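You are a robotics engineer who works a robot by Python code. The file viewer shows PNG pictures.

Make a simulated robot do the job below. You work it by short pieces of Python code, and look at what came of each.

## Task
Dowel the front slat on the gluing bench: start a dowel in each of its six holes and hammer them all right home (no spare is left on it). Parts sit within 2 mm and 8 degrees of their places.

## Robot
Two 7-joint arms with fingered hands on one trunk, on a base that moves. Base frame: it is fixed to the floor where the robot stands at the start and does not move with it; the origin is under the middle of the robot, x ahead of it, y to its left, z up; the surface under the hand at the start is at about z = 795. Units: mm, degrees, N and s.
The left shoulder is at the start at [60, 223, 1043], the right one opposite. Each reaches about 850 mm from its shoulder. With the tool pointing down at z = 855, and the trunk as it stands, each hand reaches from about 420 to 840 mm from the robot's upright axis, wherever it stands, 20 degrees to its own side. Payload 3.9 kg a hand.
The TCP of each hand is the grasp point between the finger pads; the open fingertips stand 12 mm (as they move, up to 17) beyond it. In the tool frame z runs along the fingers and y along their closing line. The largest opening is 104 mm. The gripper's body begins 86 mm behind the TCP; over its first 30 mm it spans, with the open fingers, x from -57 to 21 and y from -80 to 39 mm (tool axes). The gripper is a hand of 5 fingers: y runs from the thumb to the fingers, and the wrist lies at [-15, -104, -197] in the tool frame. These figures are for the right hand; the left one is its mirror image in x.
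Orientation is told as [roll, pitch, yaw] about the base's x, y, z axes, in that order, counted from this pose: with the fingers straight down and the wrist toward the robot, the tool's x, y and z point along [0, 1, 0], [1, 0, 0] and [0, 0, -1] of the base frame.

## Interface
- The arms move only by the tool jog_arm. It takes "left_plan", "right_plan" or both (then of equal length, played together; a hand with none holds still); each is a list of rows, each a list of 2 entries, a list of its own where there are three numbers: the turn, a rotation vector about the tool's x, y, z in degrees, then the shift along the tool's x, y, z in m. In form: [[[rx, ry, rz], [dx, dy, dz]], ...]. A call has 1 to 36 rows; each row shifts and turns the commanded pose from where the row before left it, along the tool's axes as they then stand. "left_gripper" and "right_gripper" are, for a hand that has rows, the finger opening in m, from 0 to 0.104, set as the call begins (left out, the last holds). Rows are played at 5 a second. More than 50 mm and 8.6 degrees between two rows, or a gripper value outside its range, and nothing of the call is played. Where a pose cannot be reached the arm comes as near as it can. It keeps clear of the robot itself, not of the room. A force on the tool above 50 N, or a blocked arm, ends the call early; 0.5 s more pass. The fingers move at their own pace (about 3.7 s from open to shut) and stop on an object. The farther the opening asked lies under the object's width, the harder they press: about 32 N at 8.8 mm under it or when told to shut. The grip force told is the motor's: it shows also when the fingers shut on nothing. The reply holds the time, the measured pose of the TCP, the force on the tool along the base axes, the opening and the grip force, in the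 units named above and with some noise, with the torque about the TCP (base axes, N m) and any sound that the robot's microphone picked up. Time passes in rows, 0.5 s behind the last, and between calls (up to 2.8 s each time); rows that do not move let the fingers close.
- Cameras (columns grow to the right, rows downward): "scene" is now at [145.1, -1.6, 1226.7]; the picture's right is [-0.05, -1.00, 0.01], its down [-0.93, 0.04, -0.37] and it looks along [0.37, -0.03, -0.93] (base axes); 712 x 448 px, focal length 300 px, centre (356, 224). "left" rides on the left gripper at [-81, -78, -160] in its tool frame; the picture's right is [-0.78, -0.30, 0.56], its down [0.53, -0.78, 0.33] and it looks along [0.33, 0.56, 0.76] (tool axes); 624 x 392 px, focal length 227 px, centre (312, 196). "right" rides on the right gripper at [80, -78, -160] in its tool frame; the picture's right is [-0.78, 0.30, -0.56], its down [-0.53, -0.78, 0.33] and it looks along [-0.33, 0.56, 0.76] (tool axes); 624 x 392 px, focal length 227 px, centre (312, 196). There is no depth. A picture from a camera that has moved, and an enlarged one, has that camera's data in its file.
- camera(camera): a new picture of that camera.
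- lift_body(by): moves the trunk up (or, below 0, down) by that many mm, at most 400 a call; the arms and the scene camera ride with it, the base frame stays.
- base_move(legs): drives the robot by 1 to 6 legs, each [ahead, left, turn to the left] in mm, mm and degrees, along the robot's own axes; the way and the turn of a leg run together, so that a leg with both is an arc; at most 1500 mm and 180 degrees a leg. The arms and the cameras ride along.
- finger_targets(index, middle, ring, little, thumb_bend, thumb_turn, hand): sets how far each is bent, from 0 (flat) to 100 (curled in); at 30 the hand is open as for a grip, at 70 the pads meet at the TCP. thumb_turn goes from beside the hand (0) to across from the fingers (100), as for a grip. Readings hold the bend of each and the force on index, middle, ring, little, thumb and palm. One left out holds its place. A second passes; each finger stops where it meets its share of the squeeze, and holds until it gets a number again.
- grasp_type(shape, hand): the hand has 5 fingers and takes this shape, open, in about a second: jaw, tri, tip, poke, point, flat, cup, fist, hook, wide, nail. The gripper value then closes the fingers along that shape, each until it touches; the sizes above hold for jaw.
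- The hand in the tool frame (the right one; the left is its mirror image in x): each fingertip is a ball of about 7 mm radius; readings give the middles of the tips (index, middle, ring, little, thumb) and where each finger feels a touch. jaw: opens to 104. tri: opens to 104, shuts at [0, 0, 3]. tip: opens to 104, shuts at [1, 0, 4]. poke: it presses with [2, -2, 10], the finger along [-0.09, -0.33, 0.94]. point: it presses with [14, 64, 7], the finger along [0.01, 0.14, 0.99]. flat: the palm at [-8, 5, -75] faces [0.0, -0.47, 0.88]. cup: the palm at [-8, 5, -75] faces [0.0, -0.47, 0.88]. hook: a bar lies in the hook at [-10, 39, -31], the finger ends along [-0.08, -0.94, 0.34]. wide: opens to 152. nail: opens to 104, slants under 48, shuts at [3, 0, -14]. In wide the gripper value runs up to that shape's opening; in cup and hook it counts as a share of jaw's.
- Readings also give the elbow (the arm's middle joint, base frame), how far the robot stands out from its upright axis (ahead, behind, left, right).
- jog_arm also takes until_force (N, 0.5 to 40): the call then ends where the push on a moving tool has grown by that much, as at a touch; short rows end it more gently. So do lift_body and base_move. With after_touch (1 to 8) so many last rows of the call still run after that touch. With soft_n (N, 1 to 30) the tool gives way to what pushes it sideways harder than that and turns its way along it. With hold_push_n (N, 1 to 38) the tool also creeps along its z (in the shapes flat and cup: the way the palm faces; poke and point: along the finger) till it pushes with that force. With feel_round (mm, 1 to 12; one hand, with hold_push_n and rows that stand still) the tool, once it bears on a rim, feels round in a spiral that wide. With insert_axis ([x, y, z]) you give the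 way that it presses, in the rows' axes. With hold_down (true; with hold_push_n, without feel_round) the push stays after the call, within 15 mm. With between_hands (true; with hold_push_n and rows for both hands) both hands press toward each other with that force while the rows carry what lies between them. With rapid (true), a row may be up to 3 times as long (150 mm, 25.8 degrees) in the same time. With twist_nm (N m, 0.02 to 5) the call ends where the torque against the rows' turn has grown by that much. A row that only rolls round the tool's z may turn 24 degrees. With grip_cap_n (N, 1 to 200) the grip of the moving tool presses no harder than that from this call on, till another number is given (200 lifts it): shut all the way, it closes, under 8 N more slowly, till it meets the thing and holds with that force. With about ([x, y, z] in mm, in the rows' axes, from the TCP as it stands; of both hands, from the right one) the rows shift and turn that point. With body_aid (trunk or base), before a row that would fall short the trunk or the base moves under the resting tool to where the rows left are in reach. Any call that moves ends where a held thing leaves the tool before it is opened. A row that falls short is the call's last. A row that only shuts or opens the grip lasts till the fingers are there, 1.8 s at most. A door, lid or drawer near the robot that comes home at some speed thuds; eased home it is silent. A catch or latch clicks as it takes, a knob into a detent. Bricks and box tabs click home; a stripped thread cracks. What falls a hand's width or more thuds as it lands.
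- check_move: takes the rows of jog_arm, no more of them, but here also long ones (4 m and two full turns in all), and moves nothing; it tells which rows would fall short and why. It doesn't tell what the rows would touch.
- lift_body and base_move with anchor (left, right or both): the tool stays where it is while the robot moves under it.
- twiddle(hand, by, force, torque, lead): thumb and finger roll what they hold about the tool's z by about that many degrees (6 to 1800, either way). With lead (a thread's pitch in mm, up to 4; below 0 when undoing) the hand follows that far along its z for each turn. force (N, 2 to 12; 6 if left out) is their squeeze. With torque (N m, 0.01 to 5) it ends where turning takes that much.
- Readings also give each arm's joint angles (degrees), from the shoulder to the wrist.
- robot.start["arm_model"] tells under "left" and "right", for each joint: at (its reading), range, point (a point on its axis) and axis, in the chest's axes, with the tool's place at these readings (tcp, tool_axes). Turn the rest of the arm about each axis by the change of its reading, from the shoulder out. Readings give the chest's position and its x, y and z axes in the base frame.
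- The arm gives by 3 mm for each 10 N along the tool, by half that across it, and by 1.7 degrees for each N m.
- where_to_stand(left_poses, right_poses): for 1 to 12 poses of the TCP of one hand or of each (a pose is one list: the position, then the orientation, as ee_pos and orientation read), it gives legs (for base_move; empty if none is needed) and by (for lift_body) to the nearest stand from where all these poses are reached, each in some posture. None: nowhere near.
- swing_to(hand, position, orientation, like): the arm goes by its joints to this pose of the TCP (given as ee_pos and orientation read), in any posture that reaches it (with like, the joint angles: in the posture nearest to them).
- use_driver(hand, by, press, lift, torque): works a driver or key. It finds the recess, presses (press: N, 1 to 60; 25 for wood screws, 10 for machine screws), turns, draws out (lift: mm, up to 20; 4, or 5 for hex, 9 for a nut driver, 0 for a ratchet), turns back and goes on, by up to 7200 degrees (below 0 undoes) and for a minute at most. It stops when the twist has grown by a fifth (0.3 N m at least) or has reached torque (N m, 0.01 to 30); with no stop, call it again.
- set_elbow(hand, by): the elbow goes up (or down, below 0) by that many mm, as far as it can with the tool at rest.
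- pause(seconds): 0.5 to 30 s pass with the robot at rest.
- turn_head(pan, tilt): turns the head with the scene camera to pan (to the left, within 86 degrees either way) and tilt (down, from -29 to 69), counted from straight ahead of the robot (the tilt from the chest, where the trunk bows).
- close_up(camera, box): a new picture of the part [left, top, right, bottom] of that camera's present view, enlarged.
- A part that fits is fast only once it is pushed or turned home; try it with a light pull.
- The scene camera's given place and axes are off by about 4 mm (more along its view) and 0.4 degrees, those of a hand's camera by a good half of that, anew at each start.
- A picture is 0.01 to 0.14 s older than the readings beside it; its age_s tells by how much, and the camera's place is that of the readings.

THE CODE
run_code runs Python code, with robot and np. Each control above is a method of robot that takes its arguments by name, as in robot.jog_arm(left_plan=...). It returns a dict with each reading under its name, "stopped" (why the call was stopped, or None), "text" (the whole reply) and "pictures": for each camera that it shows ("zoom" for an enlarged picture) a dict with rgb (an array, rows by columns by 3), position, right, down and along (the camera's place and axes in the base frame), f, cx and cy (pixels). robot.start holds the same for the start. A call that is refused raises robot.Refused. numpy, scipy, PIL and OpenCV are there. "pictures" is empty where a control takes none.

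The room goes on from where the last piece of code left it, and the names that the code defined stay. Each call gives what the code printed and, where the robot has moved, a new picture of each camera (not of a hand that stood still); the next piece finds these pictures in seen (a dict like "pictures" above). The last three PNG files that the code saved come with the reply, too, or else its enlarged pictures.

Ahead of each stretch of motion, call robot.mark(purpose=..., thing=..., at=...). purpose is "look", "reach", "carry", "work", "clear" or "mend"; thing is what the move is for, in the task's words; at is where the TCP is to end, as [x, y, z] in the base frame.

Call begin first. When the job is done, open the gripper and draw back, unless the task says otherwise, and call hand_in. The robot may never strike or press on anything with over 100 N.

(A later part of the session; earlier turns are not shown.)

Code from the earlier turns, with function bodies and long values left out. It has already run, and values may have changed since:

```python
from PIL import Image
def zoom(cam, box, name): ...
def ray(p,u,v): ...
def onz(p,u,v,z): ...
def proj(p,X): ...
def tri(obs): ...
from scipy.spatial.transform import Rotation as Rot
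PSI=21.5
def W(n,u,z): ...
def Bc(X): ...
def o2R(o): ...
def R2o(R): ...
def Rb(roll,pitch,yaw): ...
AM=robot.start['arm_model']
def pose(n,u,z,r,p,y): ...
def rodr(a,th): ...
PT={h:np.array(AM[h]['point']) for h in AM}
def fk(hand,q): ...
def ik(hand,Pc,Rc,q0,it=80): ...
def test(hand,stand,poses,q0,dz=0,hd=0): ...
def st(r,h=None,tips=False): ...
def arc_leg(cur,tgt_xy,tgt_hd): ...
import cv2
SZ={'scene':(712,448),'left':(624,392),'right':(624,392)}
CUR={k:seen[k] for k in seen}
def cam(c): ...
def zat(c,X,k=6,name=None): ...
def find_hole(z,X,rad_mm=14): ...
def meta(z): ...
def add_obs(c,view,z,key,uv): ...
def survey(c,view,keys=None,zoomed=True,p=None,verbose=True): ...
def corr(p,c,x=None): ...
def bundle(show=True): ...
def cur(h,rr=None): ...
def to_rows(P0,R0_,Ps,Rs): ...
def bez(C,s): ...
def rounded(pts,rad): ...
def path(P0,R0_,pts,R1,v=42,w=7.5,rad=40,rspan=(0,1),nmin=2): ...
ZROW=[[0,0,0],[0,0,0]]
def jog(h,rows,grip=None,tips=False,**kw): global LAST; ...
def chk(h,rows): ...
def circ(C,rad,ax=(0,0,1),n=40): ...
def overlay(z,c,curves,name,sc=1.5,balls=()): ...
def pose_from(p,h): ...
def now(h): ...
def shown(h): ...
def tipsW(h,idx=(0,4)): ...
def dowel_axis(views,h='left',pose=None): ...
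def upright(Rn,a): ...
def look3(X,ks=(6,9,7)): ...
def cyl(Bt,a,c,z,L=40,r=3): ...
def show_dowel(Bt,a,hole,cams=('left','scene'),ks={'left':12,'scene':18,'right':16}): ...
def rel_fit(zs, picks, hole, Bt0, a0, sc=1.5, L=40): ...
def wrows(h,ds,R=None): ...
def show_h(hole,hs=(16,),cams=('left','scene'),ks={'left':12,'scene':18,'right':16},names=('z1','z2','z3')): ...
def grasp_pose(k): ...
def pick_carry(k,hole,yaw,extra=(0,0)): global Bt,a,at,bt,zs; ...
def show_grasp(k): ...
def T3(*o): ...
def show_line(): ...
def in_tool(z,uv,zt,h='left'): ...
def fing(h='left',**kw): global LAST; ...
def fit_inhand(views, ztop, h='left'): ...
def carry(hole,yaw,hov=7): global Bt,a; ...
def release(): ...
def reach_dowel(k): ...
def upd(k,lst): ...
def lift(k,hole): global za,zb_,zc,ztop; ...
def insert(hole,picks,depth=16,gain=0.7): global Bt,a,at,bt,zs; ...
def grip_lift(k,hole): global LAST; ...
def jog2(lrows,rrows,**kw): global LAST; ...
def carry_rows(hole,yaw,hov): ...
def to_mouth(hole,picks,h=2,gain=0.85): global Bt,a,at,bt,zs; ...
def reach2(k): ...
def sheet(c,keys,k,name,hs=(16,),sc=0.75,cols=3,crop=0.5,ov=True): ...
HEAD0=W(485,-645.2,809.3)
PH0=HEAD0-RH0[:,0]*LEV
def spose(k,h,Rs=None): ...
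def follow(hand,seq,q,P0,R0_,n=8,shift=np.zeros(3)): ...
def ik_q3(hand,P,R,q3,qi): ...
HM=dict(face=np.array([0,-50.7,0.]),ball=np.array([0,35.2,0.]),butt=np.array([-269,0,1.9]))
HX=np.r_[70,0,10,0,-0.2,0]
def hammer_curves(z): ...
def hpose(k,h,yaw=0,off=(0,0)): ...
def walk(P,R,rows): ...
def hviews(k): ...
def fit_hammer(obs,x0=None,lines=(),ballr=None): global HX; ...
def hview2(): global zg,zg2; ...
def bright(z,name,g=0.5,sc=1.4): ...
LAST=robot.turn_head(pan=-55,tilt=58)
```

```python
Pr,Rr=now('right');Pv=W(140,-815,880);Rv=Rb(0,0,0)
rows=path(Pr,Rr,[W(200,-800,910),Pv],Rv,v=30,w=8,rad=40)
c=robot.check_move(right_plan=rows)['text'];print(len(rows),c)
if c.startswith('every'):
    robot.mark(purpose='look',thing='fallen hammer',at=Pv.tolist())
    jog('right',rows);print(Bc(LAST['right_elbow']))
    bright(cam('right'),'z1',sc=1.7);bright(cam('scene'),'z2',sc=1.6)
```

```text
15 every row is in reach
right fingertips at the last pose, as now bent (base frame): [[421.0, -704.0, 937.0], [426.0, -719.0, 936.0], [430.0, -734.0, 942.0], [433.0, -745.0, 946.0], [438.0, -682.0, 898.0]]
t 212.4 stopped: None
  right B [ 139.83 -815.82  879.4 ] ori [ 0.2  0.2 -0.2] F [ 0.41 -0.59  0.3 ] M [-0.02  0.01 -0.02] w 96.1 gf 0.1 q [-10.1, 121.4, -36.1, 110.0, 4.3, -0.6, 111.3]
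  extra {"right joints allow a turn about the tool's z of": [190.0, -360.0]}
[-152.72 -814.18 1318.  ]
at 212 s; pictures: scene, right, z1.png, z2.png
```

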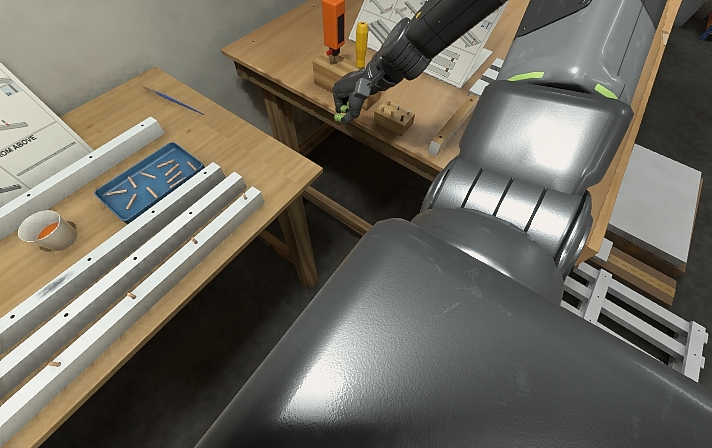

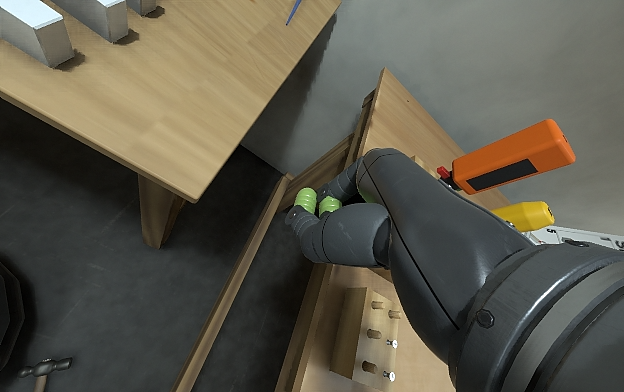

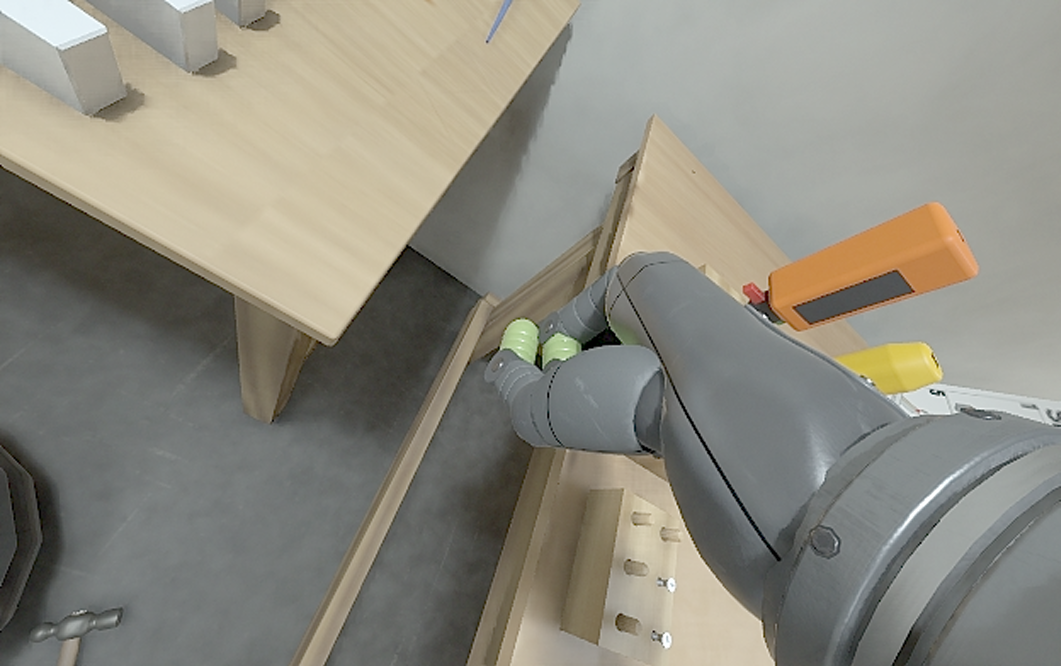

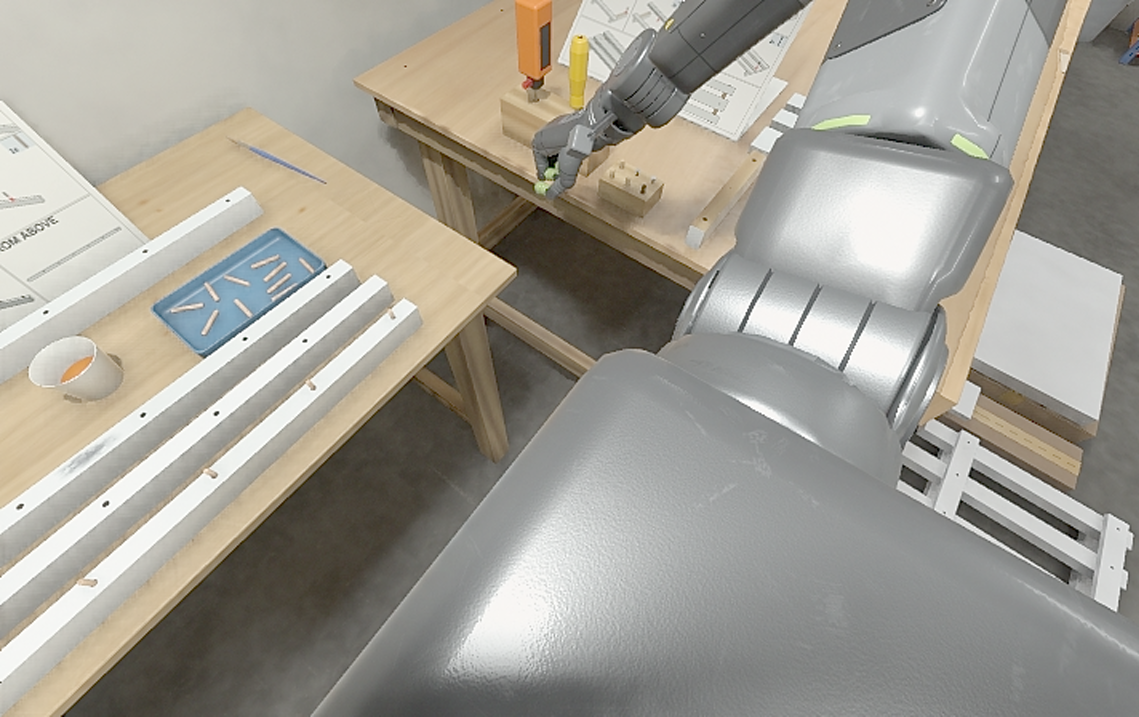

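```python
zf=zat('right',(52,360),6);bright(zf,'z1')
q=corr(CUR['right'],'right')
for nm,uv,z in [('face',(71,362),14),('ball',(24,372),14),('eye',(46,367),14),('handle',(40,391),12),('base edge',(25,316),60),('base edge',(20,282),60),('base edge',(10,362),60)]: print(nm,Bc(onz(q,*uv,z)))
print('robot',Bc(np.r_[LAST['robot x, y, heading'][:2],0]),Bc(LAST['chest position']))
print('links',np.linalg.norm(np.diff(PT['right'],axis=0),axis=1),np.linalg.norm(PT['right'][3]-PT['right'][1]),np.linalg.norm(PT['right'][5]-PT['right'][3]),np.linalg.norm(np.array(AM['right']['tcp'])-PT['right'][5]))
from scipy.optimize import minimize
rg=AM['right']['range']
s=minimize(lambda q:fk('right',q)[0][2],[0,5,0,10,0,10,0],bounds=rg);print(s.x,fk('right',s.x)[0],fk('right',s.x)[1].T)
for z in (140,130,120,110,100,90):
    out=[]
    for n_ in (-200,-150,-100):
        for u_ in (-600,-650):
            r=robot.where_to_stand(right_poses=[pose(n_,u_,z,-8,28,0)]);out.append(r['by'])
    print(z,out)
```

```text
face [-153.18 -675.42   14.  ]
ball [-194.02 -598.53   14.  ]
eye [-175.08 -632.54   14.  ]
handle [-222.9  -656.86   12.  ]
base edge [ -79.27 -521.63   60.  ]
base edge [ -15.2  -457.57   60.  ]
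base edge [-170.7  -566.22   60.  ]
robot [-229.56 -304.45    0.  ] [-249.19 -307.36 1163.1 ]
links [ 69.5   98.29 230.12  98.73 205.63  54.91] 328.15462818616476 302.98504913609185 223.68238643219098
[ -3.57   0.11  -0.57   7.28  -7.74   6.14 -20.  ] [  38.62 -224.6  -854.78] [[-0.47  0.88 -0.07]
 [ 0.79  0.39 -0.47]
 [-0.38 -0.27 -0.88]]
140 [-200.0, -200.0, -200.0, -200.0, -200.0, -200.0]
130 [-200.0, -200.0, -200.0, -200.0, -200.0, -200.0]
120 [-200.0, -200.0, -200.0, -200.0, -200.0, -200.0]
110 [None, None, None, None, None, None]
100 [None, None, None, None, None, None]
90 [None, None, None, None, None, None]
at 212 s; pictures: scene, z1.png
```

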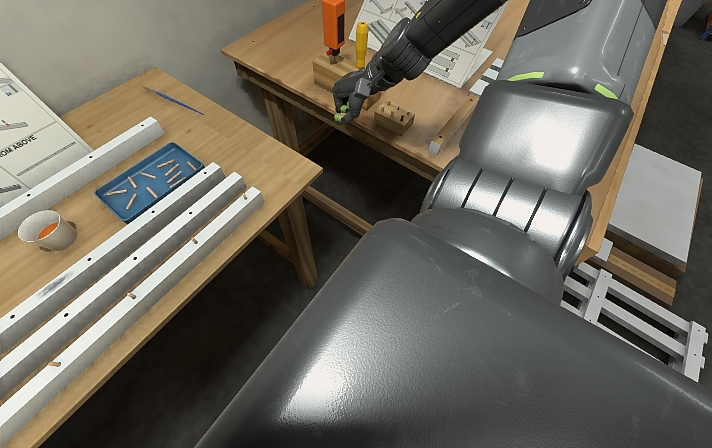

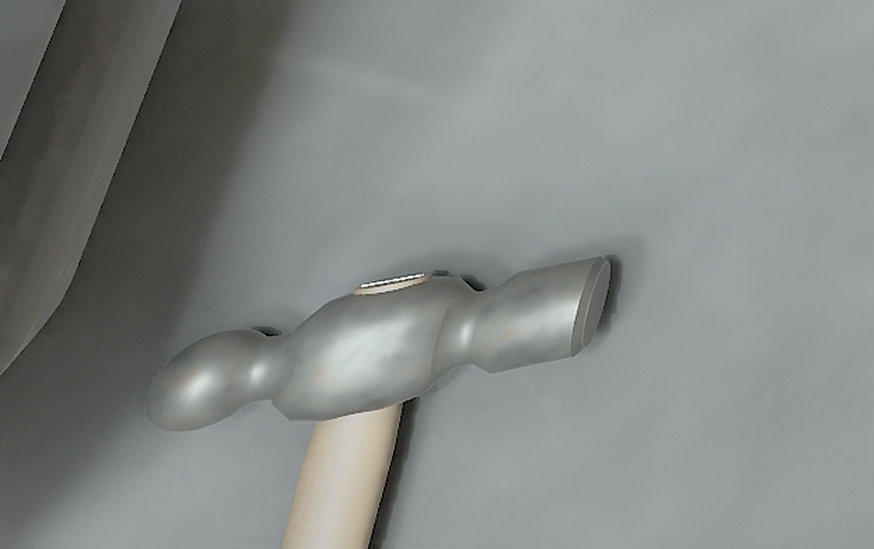

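```python
HF_HEAD=W(-176.5,-630.5,14);HF_DIR=W(0.885,0.465,0)
def RB(rr=None):
    x,y,h=(rr or LAST)['robot x, y, heading'];return np.array([x,y,0]),Rot.from_euler('z',h,degrees=True).as_matrix()
def r2w(p): o,M=RB();return o+M@np.array(p,float)
def w2r(X): o,M=RB();return (np.array(X,float)-o)@M
print('hammer in robot frame',w2r(HF_HEAD),w2r(HF_HEAD-269*HF_DIR))
robot.mark(purpose='mend',thing='fallen hammer',at=(HF_HEAD-45*HF_DIR+[0,0,5]).tolist())
LAST=robot.base_move(legs=[[-150,12,0]]);st(LAST);print(LAST['robot x, y, heading'],w2r(HF_HEAD))
LAST=robot.grasp_type(shape='jaw',hand='right')
Pr,Rr=now('right');Pl,Rl=now('left');print(w2r(Pr),w2r(Pl))
RF=Rb(0,24,-62)
rr=path(Pr,Rr,[r2w([330,-400,700]),r2w([170,-330,420])],RF,v=36,w=6,rad=150)
lr=path(Pl,Rl,[r2w([400,430,1190])],Rb(0,-25,15),v=30)
print(len(rr),len(lr));chk('right',rr);chk('left',lr)
```

```text
hammer in robot frame [  49.64 -326.59   14.  ] [-189.72 -449.17   14.  ]
t 214.4 stopped: None
  left B [ -24.48   25.98 1021.  ] ori [  0.2 -15.4 -10. ] F [-0.19  0.61  0.8 ] M [0.01 0.04 0.  ] w 12.2 gf 0.0 q [31.7, 113.4, -34.9, 143.2, 53.1, -31.4, 60.1]
  right B [ -10.16 -805.31  879.8 ] ori [ 0.2  0.1 -0.1] F [0.13 0.06 0.1 ] M [-0.   -0.01  0.  ] w 96.1 gf 0.1 q [-10.1, 121.4, -36.1, 110.0, 4.2, -0.7, 111.4]
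[-248.9, -414.8, 22.2] [ 202.99 -338.29   14.  ]
[ 368.9  -513.78  880.08] [ 366.58  317.45 1020.57]
18 10
18 every row is in reach
right fingertips at the last pose, as now bent (base frame): [[74.0, -686.0, 394.0], [62.0, -698.0, 393.0], [50.0, -708.0, 397.0], [44.0, -725.0, 414.0], [-9.0, -621.0, 442.0]]
10 every row is in reach
left fingertips at the last pose, as now bent (base frame): [[-26.0, 145.0, 1191.0], [-42.0, 149.0, 1188.0], [-81.0, 138.0, 1236.0], [-91.0, 145.0, 1242.0], [-48.0, 132.0, 1182.0]]
at 215 s; pictures: scene, right, left
```

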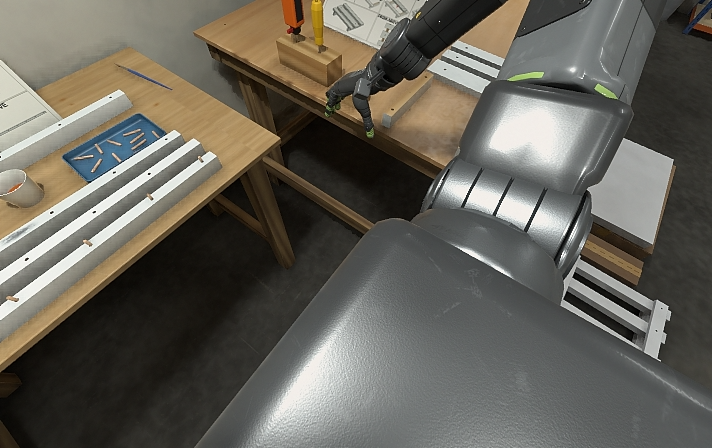

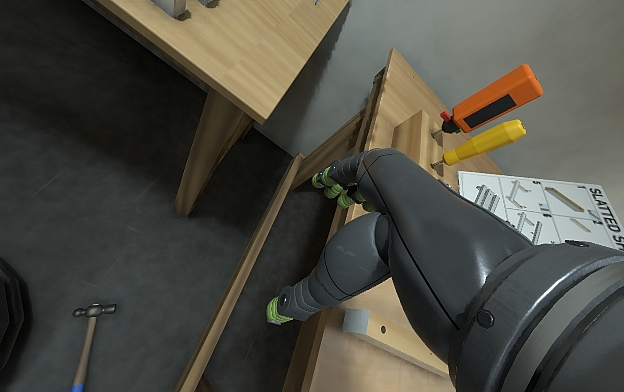

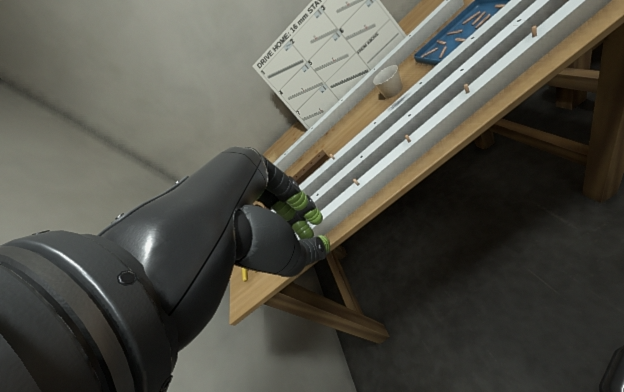

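```python
for c in ['scene','right','left']:
    p=cam(c);Image.fromarray(np.asarray(p['rgb']).astype('uint8')).resize((SZ[c][0]*2,SZ[c][1]*2),Image.LANCZOS).save(c+'.png')
print(robot.start['arm_model']['right'])
print(w2r(HF_HEAD), HF_DIR@RB()[1])
```

```text
{'at': [120.42, 24.12, -61.26, 108.73, -98.49, 114.99, -101.16], 'range': [[-66.0, 170.0], [-23.0, 147.0], [-147.0, 147.0], [2.0, 144.0], [-164.0, 164.0], [-115.0, 115.0], [-172.0, 172.0]], 'point': [[38.6, -155.1, 0.2], [38.7, -224.6, 0.1], [116.0, -264.8, 45.6], [297.6, -342.6, 163.6], [294.4, -259.3, 216.5], [255.1, -76.6, 302.3], [295.4, -76.5, 265.0]], 'axis': [[0.0003, -1.0, -0.0014], [0.5074, 0.0014, -0.8617], [0.7866, -0.4092, 0.4625], [-0.6141, -0.4399, 0.6553], [-0.1913, 0.8885, 0.4172], [-0.6666, 0.1943, -0.7196], [0.7338, 0.0016, -0.6794]], 'slides': [False, False, False, False, False, False, False], 'tcp': [392.8, -61.2, 126.7], 'tool_axes': [[-0.0006, 1.0, 0.0017], [0.9842, 0.0003, 0.1772], [0.1772, 0.0018, -0.9842]]}
[ 202.86 -338.34   14.  ] [0.89 0.45 0.  ]
at 216 s; pictures: scene.png, right.png, left.png
```

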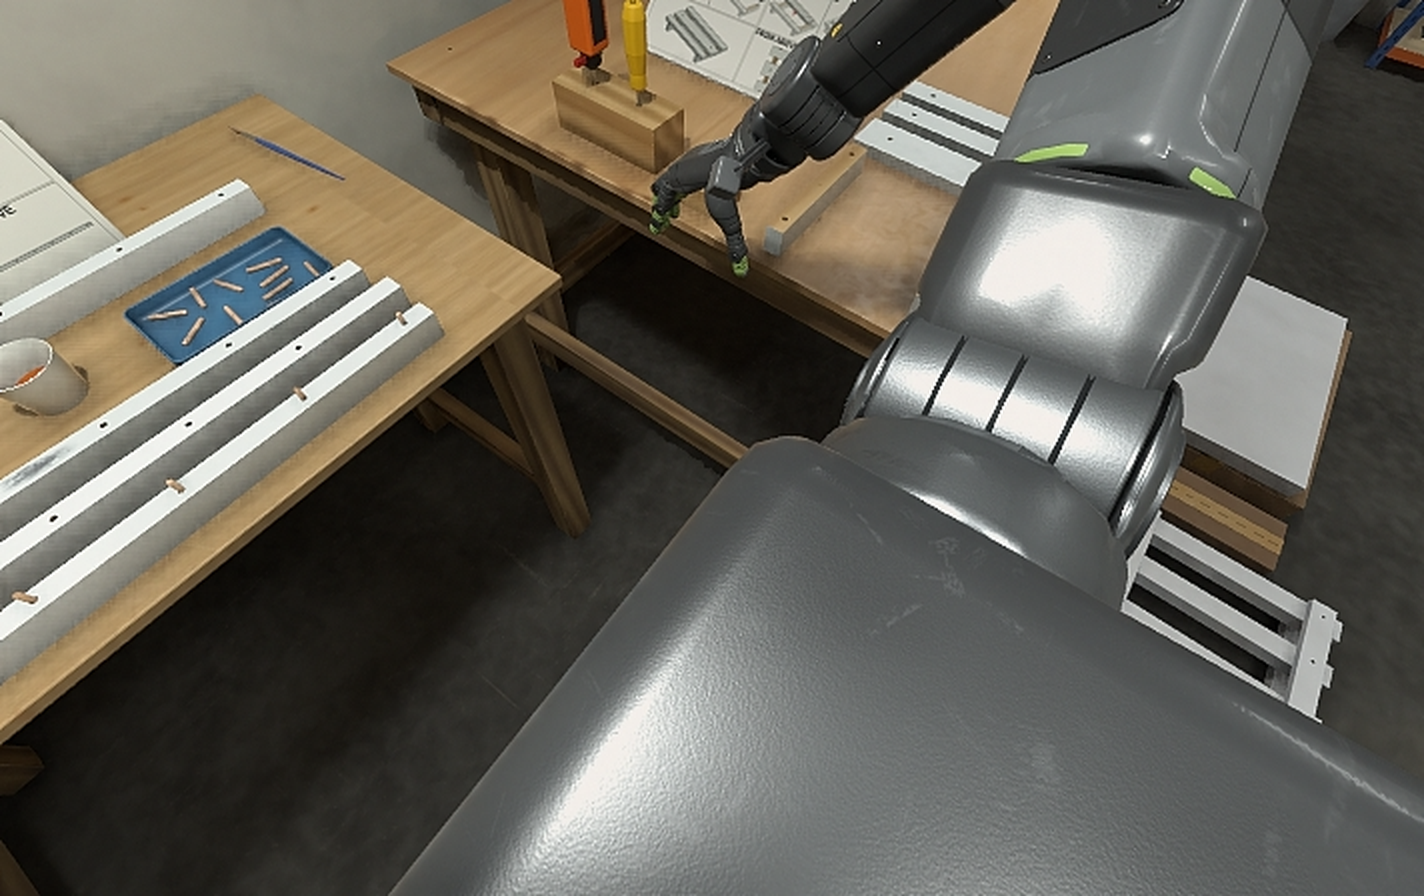

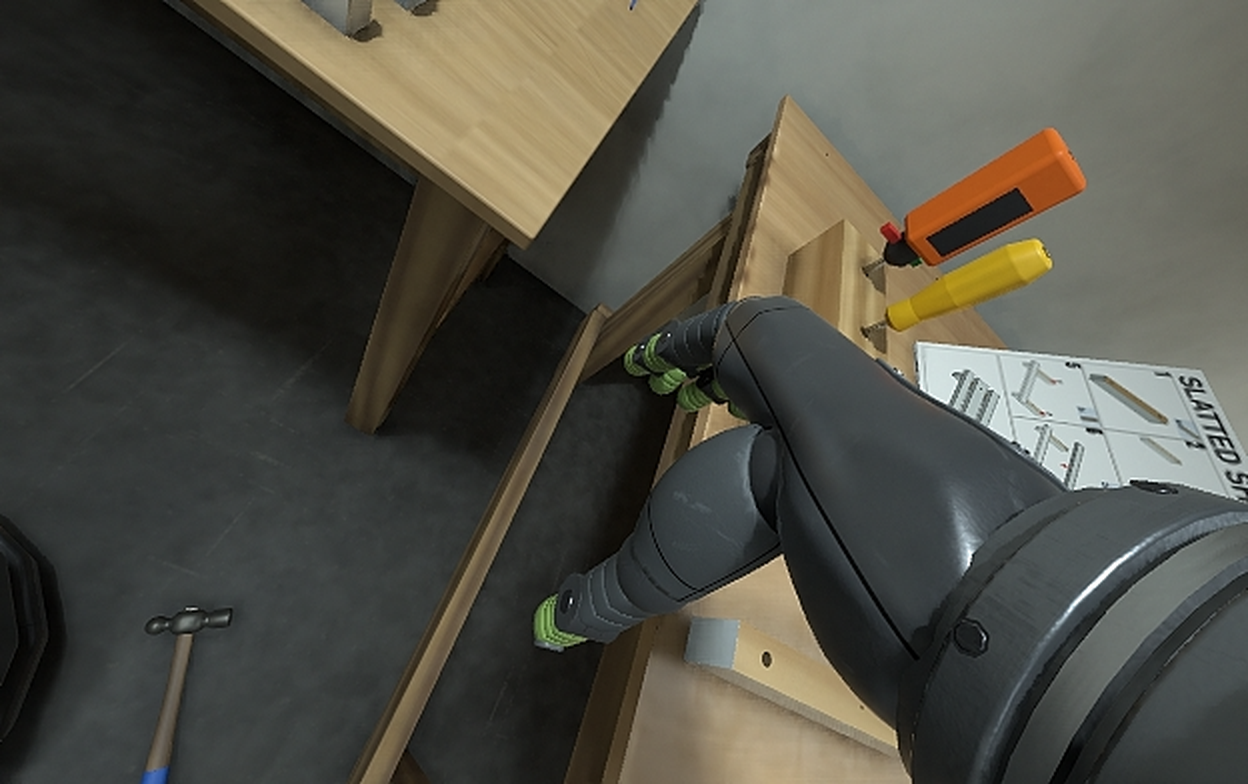

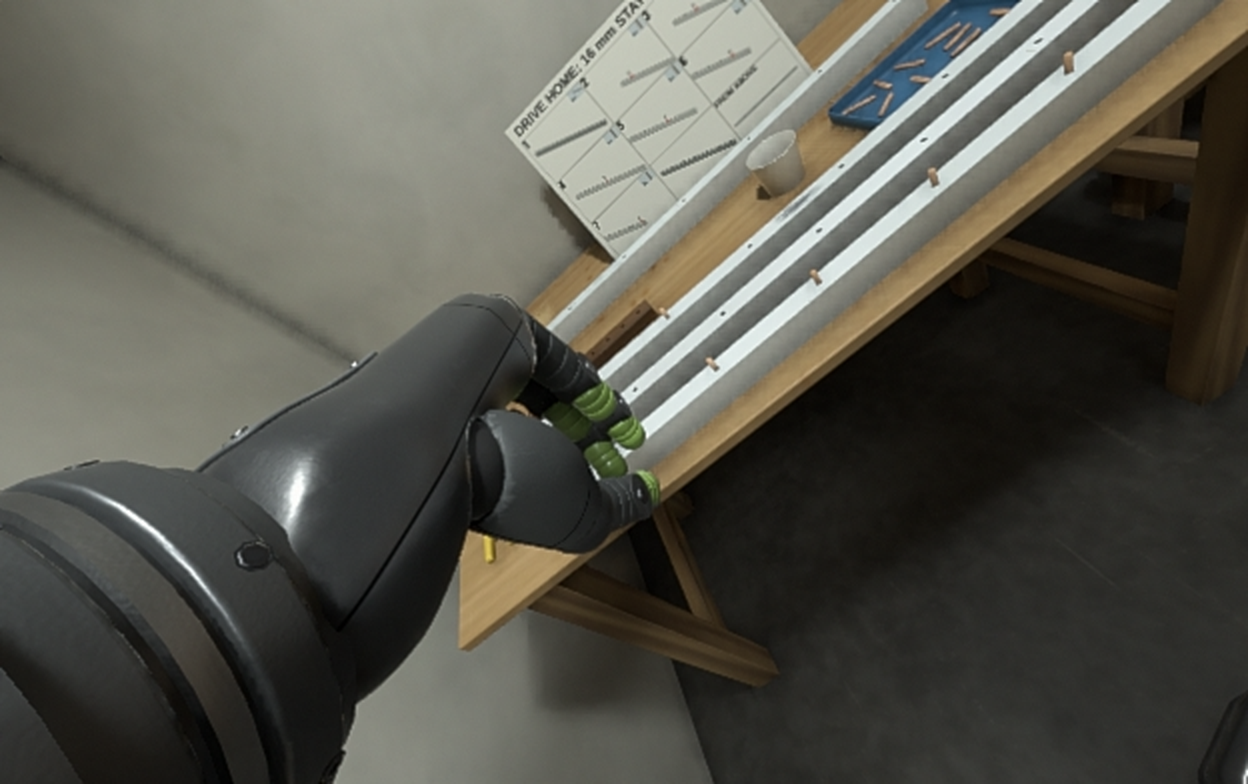

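```python
P,R=now('right')
def wk(P,R,rows):
    out=[]
    for rv,d in rows:
        P=P+R@np.array(d)*1000;R=R@Rot.from_rotvec(np.radians(rv)).as_matrix();out.append((P,R))
    return out
for P_,R_ in wk(P,R,rr): print(np.round(w2r(P_)),np.round(R2o(R_)-[0,0,PSI]), 'wrist',np.round(w2r(P_+R_@[-15,-104,-197])))
print(robot.check_move(left_plan=lr+[ZROW]*(len(rr)-len(lr)),right_plan=rr)['text'])
```

```text
[ 367. -510.  873.] [ 0.  0. -1.] wrist [ 264. -522. 1071.]
[ 364. -498.  856.] [ 1.  1. -3.] wrist [ 263. -509. 1055.]
[ 357. -480.  827.] [ 1.  3. -7.] wrist [ 261. -487. 1028.]
[ 351. -463.  798.] [  2.   4. -11.] wrist [ 259. -466. 1002.]
[ 343. -446.  769.] [  2.   6. -15.] wrist [ 255. -446.  974.]
[ 333. -431.  740.] [  3.   7. -19.] wrist [ 251. -428.  947.]
[ 323. -417.  710.] [  3.   9. -23.] wrist [ 246. -411.  919.]
[ 311. -404.  680.] [  3.  10. -26.] wrist [ 239. -397.  892.]
[ 298. -392.  650.] [  3.  12. -30.] wrist [ 231. -383.  864.]
[ 283. -382.  621.] [  3.  14. -34.] wrist [ 223. -372.  836.]
[ 268. -373.  591.] [  3.  15. -38.] wrist [ 213. -363.  808.]
[ 251. -366.  562.] [  3.  17. -42.] wrist [ 202. -355.  780.]
[ 234. -358.  533.] [  3.  18. -46.] wrist [ 192. -348.  751.]
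[ 218. -351.  503.] [  2.  20. -50.] wrist [ 181. -341.  723.]
[ 201. -344.  474.] [  1.  21. -54.] wrist [ 170. -334.  695.]
[ 184. -336.  445.] [  1.  23. -58.] wrist [ 159. -328.  666.]
[ 174. -332.  427.] [  0.  24. -61.] wrist [ 152. -325.  649.]
[ 170. -330.  420.] [  0.  24. -62.] wrist [ 150. -324.  642.]
every row is in reach
left fingertips at the last pose, as now bent (base frame): [[-26.0, 145.0, 1191.0], [-42.0, 149.0, 1188.0], [-81.0, 138.0, 1236.0], [-91.0, 145.0, 1242.0], [-48.0, 132.0, 1182.0]]
right fingertips at the last pose, as now bent (base frame): [[75.0, -687.0, 393.0], [64.0, -699.0, 393.0], [53.0, -712.0, 396.0], [48.0, -728.0, 415.0], [-10.0, -621.0, 442.0]]
at 216 s; pictures: scene
```

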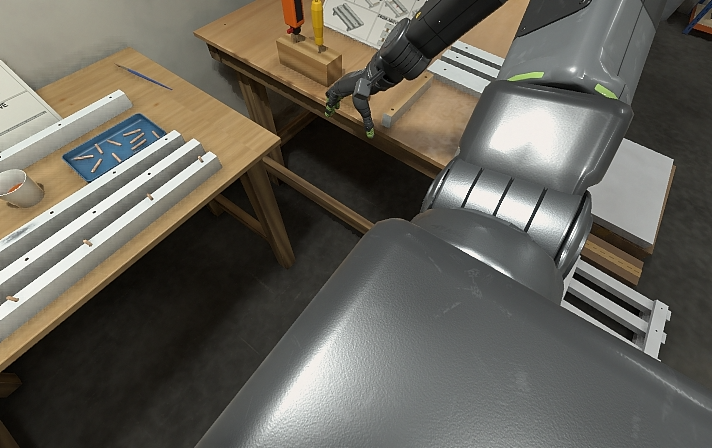

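```python
robot.mark(purpose='mend',thing='fallen hammer',at=(HF_HEAD-42*HF_DIR).tolist())
jog2(lr,rr,right_gripper=0.06)
print(LAST['right_elbow'],w2r(LAST['right_elbow']),LAST['chest position'],LAST['trunk travel left (down, up)'],LAST['stands out'])
```

```text
t 220.9 stopped: None
  left B [  12.18  141.16 1188.9 ] ori [  0.3 -25.   14.6] F [-0.04  0.45 -0.9 ] M [-0.04 -0.01 -0.02] w 12.2 gf 0.0 q [34.0, 130.6, -19.7, 127.8, 76.5, -36.1, 60.7]
   tips [[-1.4, 18.2, 5.8], [11.2, 6.7, 4.6], [25.4, -7.2, -55.0], [36.7, -7.8, -62.1], [1.6, -8.5, 3.1]] ff [0.0, 0.0, 0.0, 0.1, 0.0, 0.0] bend [59.0, 70.0, 95.0, 96.0, 69.0, 100.0]
  right B [-212.79 -622.32  420.  ] ori [ -0.2  24.1 -61.8] F [-0.33 -0.3  -0.5 ] M [ 0.    0.   -0.02] w 60.2 gf 0.0 q [-14.0, 27.4, -25.2, 68.7, 5.0, -42.6, 91.8]
   tips [[6.0, 37.0, 3.9], [-11.4, 37.4, 3.6], [-26.7, 38.4, 0.3], [-42.0, 35.6, -10.9], [-0.5, -37.9, 3.0]] ff [0.0, 0.1, 0.0, 0.0, 0.0, 0.0] bend [47.0, 47.0, 47.0, 48.0, 47.0, 100.0]
  extra {"left joints allow a turn about the tool's z of": [10.0, -140.0], "right joints allow a turn about the tool's z of": [90.0, -90.0]}
[-152.7, -770.6, 875.3] [ -45.5  -365.83  875.3 ] [-263.7, -421.4, 1164.1] [-279.0, 113.0] [430.0, 381.0, 553.0, 439.0]
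at 221 s; pictures: scene, right, left
```

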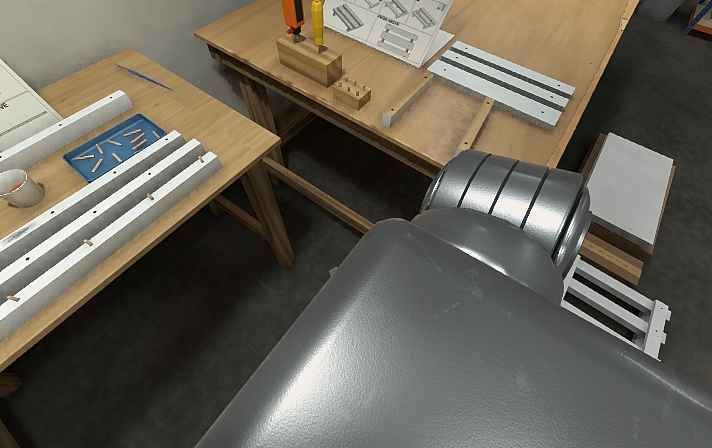

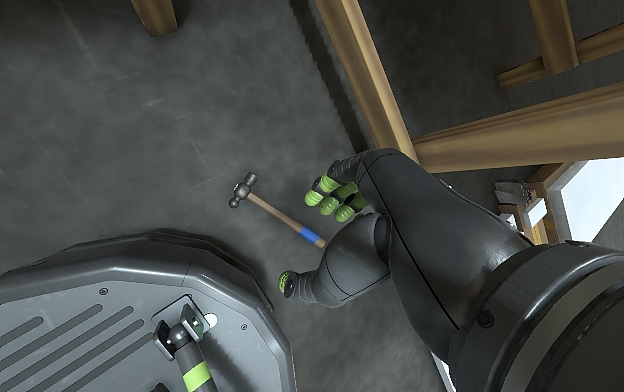

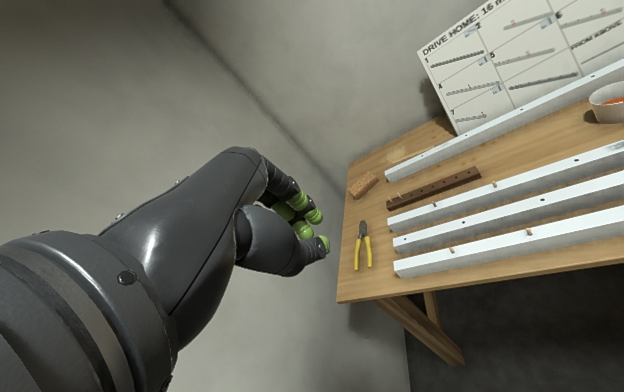

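```python
print(HM,HX)
cam('right');z=zat('right',HF_HEAD-60*HF_DIR,4,'z1');ZF1=z
print(proj(corr(z,'right'),HF_HEAD))
```

```text
{'face': array([  0. , -50.7,   0. ]), 'ball': array([ 0. , 35.2,  0. ]), 'butt': array([-269. ,    0. ,    1.9])} [ 99.58 -41.51 -56.38  -1.29   0.25  -0.21]
[227.7  137.61]
at 221 s; pictures: z1.png
```

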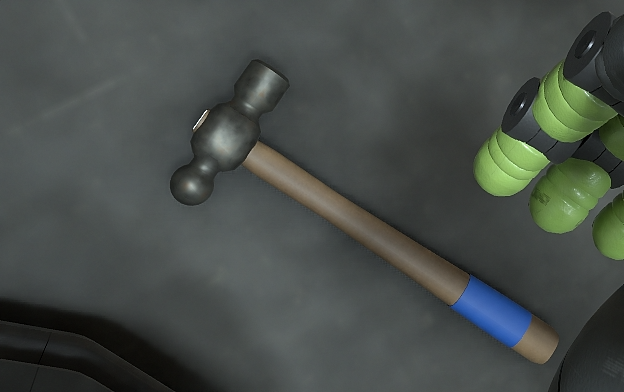

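```python
q_=corr(ZF1,'right')
for nm,uv,zz in [('head',(227,138),16),('ball',(192,185),15),('face',(268,73),15),('butt',(549,350),12),('h1',(252,153),15),('h2',(460,291),13)]:
    X=onz(q_,*uv,zz);print(nm,Bc(X),w2r(X))
LAST=robot.lift_body(by=-200);st(LAST)
print(w2r(LAST['right_elbow']),w2r(LAST['chest position']),LAST['chest axes'],LAST['trunk travel left (down, up)'],LAST['stands out'])
```

```text
head [-176.4  -629.87   16.  ] [ 202.97 -337.72   16.  ]
ball [-191.55 -598.21   15.  ] [ 188.21 -305.88   15.  ]
face [-152.83 -671.24   15.  ] [ 226.03 -379.37   15.  ]
butt [-415.81 -750.89   12.  ] [ -37.9 -455.8   12. ]
h1 [-191.78 -638.53   15.  ] [ 187.48 -346.19   15.  ]
h2 [-341.85 -713.77   13.  ] [  36.5  -419.59   13.  ]
t 224.0 stopped: None
  left B [ 11.19 142.73 989.6 ] ori [ -0.2 -25.2  15.4] F [-0.17 -0.15  0.4 ] M [-0.03  0.    0.  ] w 12.2 gf 0.0 q [76.7, 133.2, -28.2, 133.6, 93.3, -46.4, 43.5]
  right B [-211.43 -622.96  221.  ] ori [  0.1  23.8 -61.6] F [-0.47  0.18  0.  ] M [ 0.    0.   -0.02] w 60.2 gf 0.0 q [-15.4, 11.4, 4.0, 81.9, -0.6, -41.5, 66.8]
[ -62.48 -289.67  663.2 ] [ 68.03  -1.62 947.8 ] [[0.872, 0.3561, -0.3358], [-0.3783, 0.9257, -0.0008], [0.3105, 0.1277, 0.9419]] [-79.0, 313.0] [429.0, 453.0, 545.0, 411.0]
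at 224 s; pictures: scene, right, left
```

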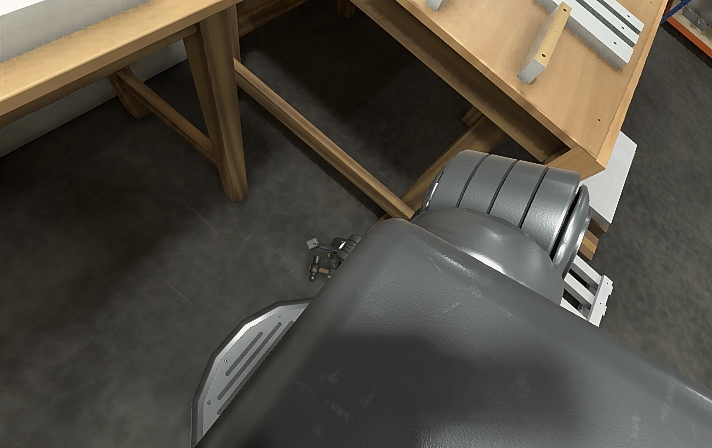

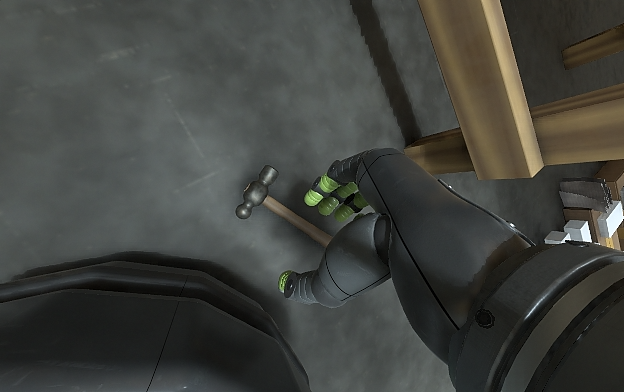

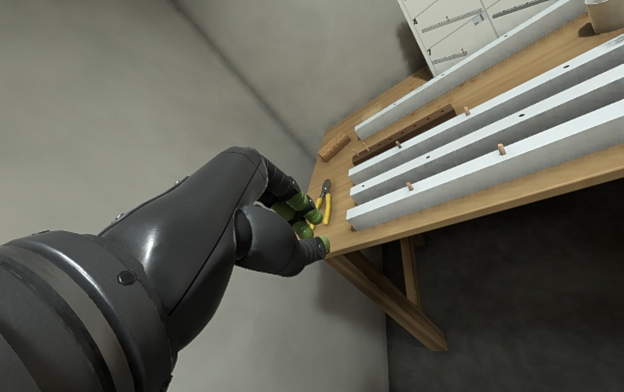

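```python
LAST=robot.lift_body(by=-79);st(LAST)
print(w2r(LAST['right_elbow']),w2r(LAST['chest position']),LAST['chest axes'],LAST['trunk travel left (down, up)'],LAST['stands out'])
cp=np.array(LAST['chest position']);cR=np.array(LAST['chest axes']).T
p_,R_,pts,axs=fk('right',LAST['right_joint angles'])
print('fk',w2r(cR@p_+cp),[np.round(w2r(cR@x+cp)) for x in pts])
```

```text
t 225.6 stopped: None
  left B [ 10.86 142.43 910.9 ] ori [ -0.2 -25.2  15.2] F [-0.29 -1.28 -0.5 ] M [ 0.04  0.01 -0.01] w 12.2 gf 0.1 q [99.1, 134.6, -26.4, 132.3, 104.4, -56.5, 33.7]
  right B [-211.07 -622.88  142.6 ] ori [ -0.1  23.9 -62.2] F [-1.21  0.48 -0.3 ] M [ 0.04 -0.01 -0.03] w 60.2 gf 0.0 q [-11.8, 0.0, 17.8, 90.9, 2.7, -41.5, 48.4]
[ -51.15 -230.67  573.3 ] [119.26  -1.8  845.7 ] [[0.7963, 0.325, -0.5102], [-0.3783, 0.9257, -0.0009], [0.472, 0.1937, 0.86]] [0.0, 391.0] [429.0, 468.0, 538.0, 411.0]
fk [ 168.42 -331.82  143.32] [array([ 153., -157.,  826.]), array([ 153., -226.,  826.]), array([  86., -226.,  754.]), array([ -54., -232.,  572.]), array([   2., -262.,  496.]), array([ 148., -325.,  366.]), array([ 154., -336.,  312.])]
at 226 s; pictures: scene, right, left
```

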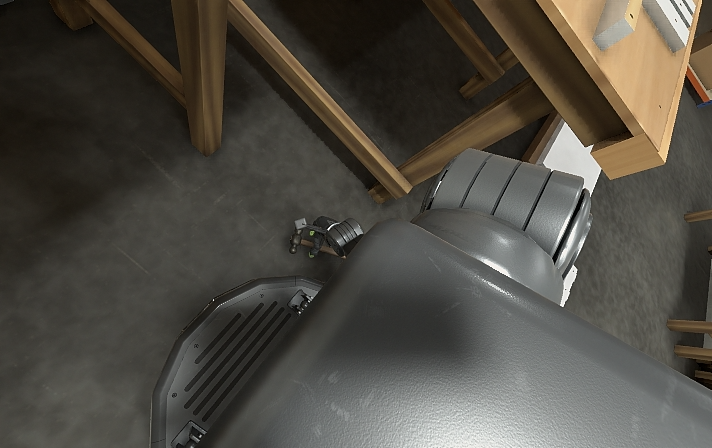

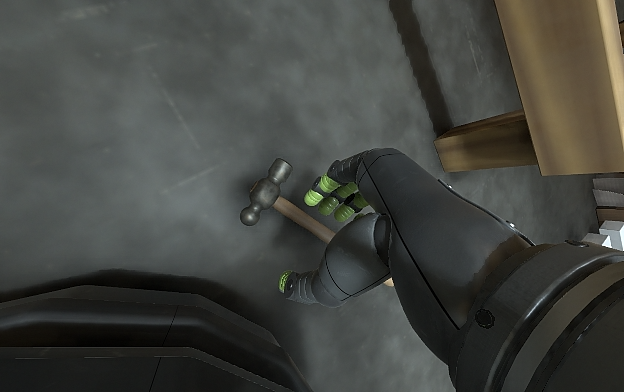

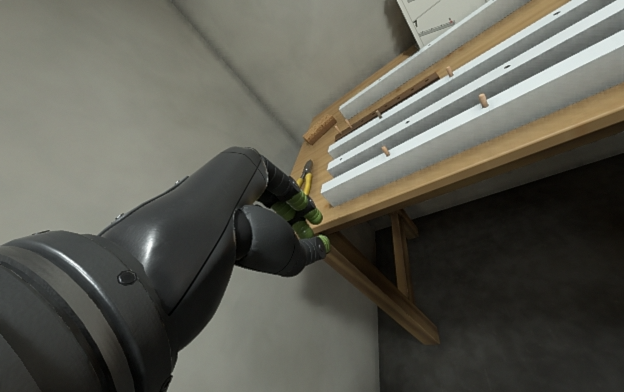

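```python
print('PH0',Bc(PH0),Bc(HEAD0))
cam('right');z=zat('right',HF_HEAD-40*HF_DIR,4,'z1');ZF2=z
print(proj(corr(z,'right'),HF_HEAD))
P,R=now('right')
for pit in (0,8,15,24):
    G=HF_HEAD-42*HF_DIR;G[2]=13
    rows=path(P,R,[G+[0,0,50],G],Rb(0,pit,-63),v=25,rspan=(0,.6))
    print(pit,end=' ');chk('right',rows)
```

```text
PH0 [ 415.03 -647.28  809.5 ] [ 485.  -645.2  809.3]
[209.92 126.7 ]
0 8 right hand would fall short: row 5, 6, 7, 8 (row 5: the arm would meet the robot's body; short by 19.0 mm and 3.0 degrees; no clear posture reaches the last pose from here; with body_aid the robot looks for a place from which the rows are in reach)
right fingertips at the last pose, as now bent (base frame): [[70.0, -701.0, 9.0], [58.0, -714.0, 9.0], [49.0, -726.0, 13.0], [37.0, -736.0, 24.0], [9.0, -657.0, 10.0]]
8 8 every row is in reach
right fingertips at the last pose, as now bent (base frame): [[69.0, -700.0, 4.0], [58.0, -713.0, 4.0], [48.0, -726.0, 8.0], [38.0, -737.0, 19.0], [9.0, -656.0, 16.0]]
15 8 every row is in reach
right fingertips at the last pose, as now bent (base frame): [[68.0, -699.0, -1.0], [57.0, -712.0, -1.0], [48.0, -725.0, 3.0], [38.0, -737.0, 14.0], [9.0, -657.0, 20.0]]
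24 8 every row is in reach
right fingertips at the last pose, as now bent (base frame): [[66.0, -698.0, -6.0], [55.0, -710.0, -6.0], [46.0, -724.0, -3.0], [38.0, -737.0, 8.0], [10.0, -658.0, 26.0]]
at 226 s; pictures: scene, z1.png
```

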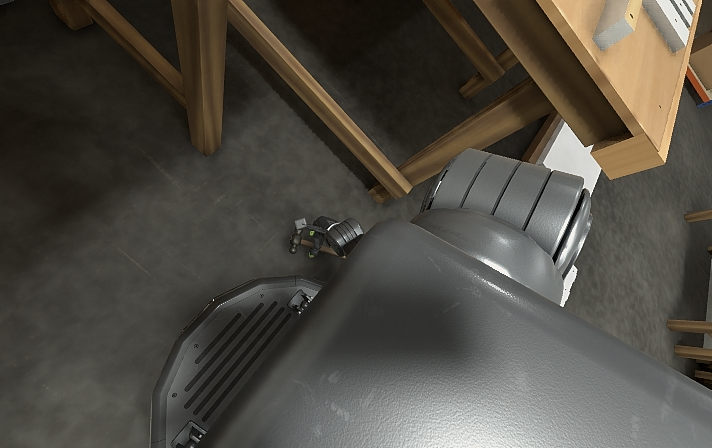

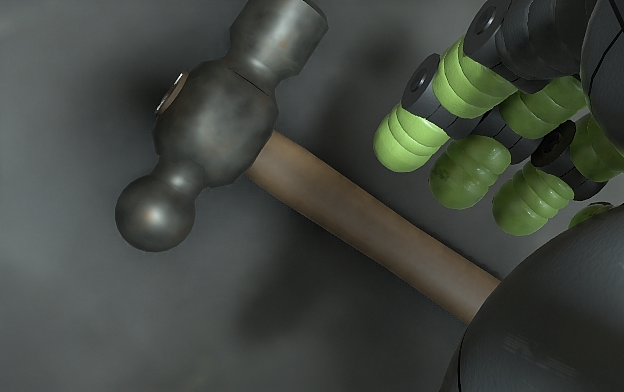

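```python
q_=corr(ZF2,'right')
for nm,uv,zz in [('head',(215,124),14.5),('ball',(155,213),14.5),('h1',(262,155),14.5),('h2',(487,302),14)]:
    X=onz(q_,*uv,zz);print(nm,Bc(X),'dist',np.linalg.norm(X-q_['position']))
A=onz(q_,262,155,14.5);B_=onz(q_,487,302,14);d=(A-B_);d[2]=0;d/=np.linalg.norm(d);print(Bc(d))
HF_HEAD=onz(q_,215,124,14.5);HF_HEAD=A+d*((HF_HEAD-A)@d);HF_DIR=d
yawF=np.degrees(np.arctan2(Bc(d)[1],Bc(d)[0]))-90;print(yawF,Bc(HF_HEAD))
GF=HF_HEAD-39*HF_DIR;GF[2]=15;RF=Rb(0,8,yawF)
P,R=now('right')
rows=path(P,R,[GF+[0,0,70],GF+[0,0,26]],RF,v=22,rspan=(0,.7));chk('right',rows)
robot.mark(purpose='mend',thing='fallen hammer',at=GF.tolist())
jog('right',rows,grip=42,tips=True)
shown('right');z=zat('right',GF,4,'z1')
```

```text
head [-176.51 -632.31   14.5 ] dist 309.54939035341687
ball [-192.21 -601.14   14.5 ] dist 307.8673980822905
h1 [-193.52 -641.08   14.5 ] dist 313.3584183413454
h2 [-285.9  -689.25   14.  ] dist 352.55029291975796
[0.89 0.46 0.  ]
-62.459675050712114 [-176.55 -632.23   14.5 ]
8 every row is in reach
right fingertips at the last pose, as now bent (base frame): [[72.0, -699.0, 32.0], [61.0, -712.0, 32.0], [51.0, -725.0, 36.0], [41.0, -737.0, 47.0], [11.0, -656.0, 44.0]]
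t 227.8 stopped: None
  right B [-209.82 -646.7    41.9 ] ori [ -0.1   8.4 -62.5] F [-0.26 -0.65  0.4 ] M [ 0.    0.01 -0.01] w 41.2 gf 0.0 q [5.5, -7.0, 32.3, 54.4, -56.3, -8.9, 87.2]
   tips [[5.7, 27.8, 4.4], [-11.1, 28.1, 3.1], [-26.9, 29.3, -0.2], [-43.1, 30.5, -11.7], [1.0, -29.5, 3.5]] ff [0.2, 0.0, 0.0, 0.1, 0.0, 0.1] bend [54.0, 54.0, 53.0, 54.0, 54.0, 100.0]
  extra {"right joints allow a turn about the tool's z of": [10.0, -80.0]}
  now [-209.03 -648.82   41.74] [ -0.17   8.22 -62.59]
at 228 s; pictures: scene, right, z1.png
```

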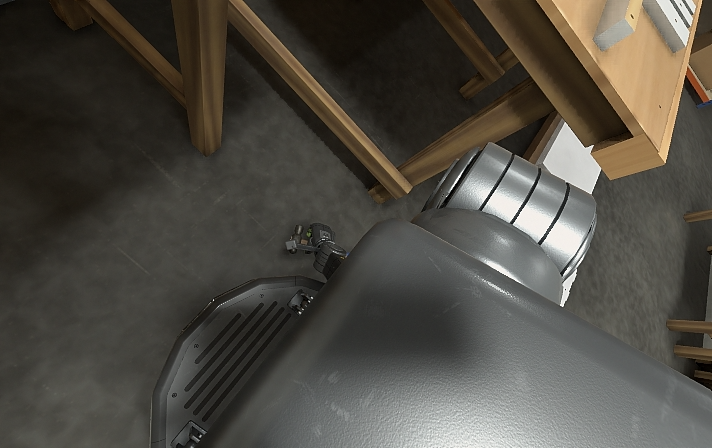

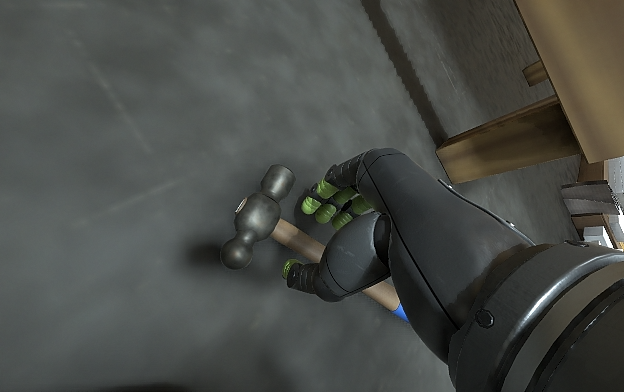

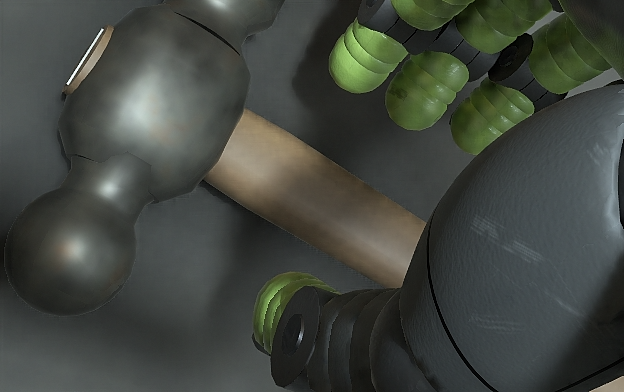

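```python
ZF3=z;q_=corr(z,'right')
for nm,uv,zz in [('ball',(70.5,250),14.5),('h1',(226,145),14.5),('h2',(414,254),14)]:
    X=onz(q_,*uv,zz);dd=(X-q_['position'])@q_['along'];print(nm,Bc(X),'mm/px',dd/z['f'])
def triN(obs):
    A=np.zeros((3,3));b=np.zeros(3)
    for zz,uv in obs:
        o,d=ray(corr(zz,zz['cam']),*uv);d=d/np.linalg.norm(d);M=np.eye(3)-np.outer(d,d);A+=M;b+=M@o
    return np.linalg.solve(A,b)
print(Bc(triN([(ZF1,(192,185)),(ZF2,(155,213)),(ZF3,(70.5,250))])))
print(Bc(GF))
```

```text
ball [-190.67 -599.5    14.5 ] mm/px 0.20327945851664553
h1 [-191.47 -639.55   14.5 ] mm/px 0.22734871424237488
h2 [-241.23 -666.34   14.  ] mm/px 0.24916020710655096
[-191.12 -599.35   17.43]
[-211.13 -650.26   15.  ]
at 228 s; pictures: none, as the robot has not moved
```

```python
rows=wrows('right',[[0,0,-5]]*4+[[0,0,-2]]*5)
chk('right',rows)
jog('right',rows,until_force=3,tips=True)
P,R=shown('right');z=zat('right',GF,4,'z1')
```

```text
9 every row is in reach
right fingertips at the last pose, as now bent (base frame): [[65.0, -694.0, 3.0], [54.0, -706.0, 3.0], [45.0, -720.0, 7.0], [36.0, -733.0, 19.0], [18.0, -661.0, 12.0]]
t 231.3 stopped: stopped in row 9 (right hand): the force on the tool changed by as much as was asked; the commanded pose now lies on the row's line, as far along as the tool got
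  right B [-210.93 -646.8    16.5 ] ori [  0.3   8.3 -62.4] F [-1.14  0.66  0.5 ] M [ 0.02 -0.03  0.  ] w 41.9 gf 0.0 q [8.4, 12.1, -14.1, 40.7, -65.4, -25.3, 143.4]
   tips [[5.7, 27.8, 4.4], [-11.1, 28.1, 3.1], [-26.9, 29.3, -0.2], [-43.1, 30.5, -11.7], [1.0, -29.5, 3.5]] ff [0.1, 0.0, 0.0, 0.1, 0.0, 0.1] bend [54.0, 54.0, 53.0, 54.0, 54.0, 100.0]
  extra {"right joints allow a turn about the tool's z of": [90.0, -20.0], 'stopped in row 9 (right hand)': "the force on the tool changed by as much as was asked; the commanded pose now lies on the row's line, as far along as the tool got"}
  now [-210.19 -648.43   16.67] [  0.19   8.19 -62.57]
at 231 s; pictures: scene, right, z1.png
```

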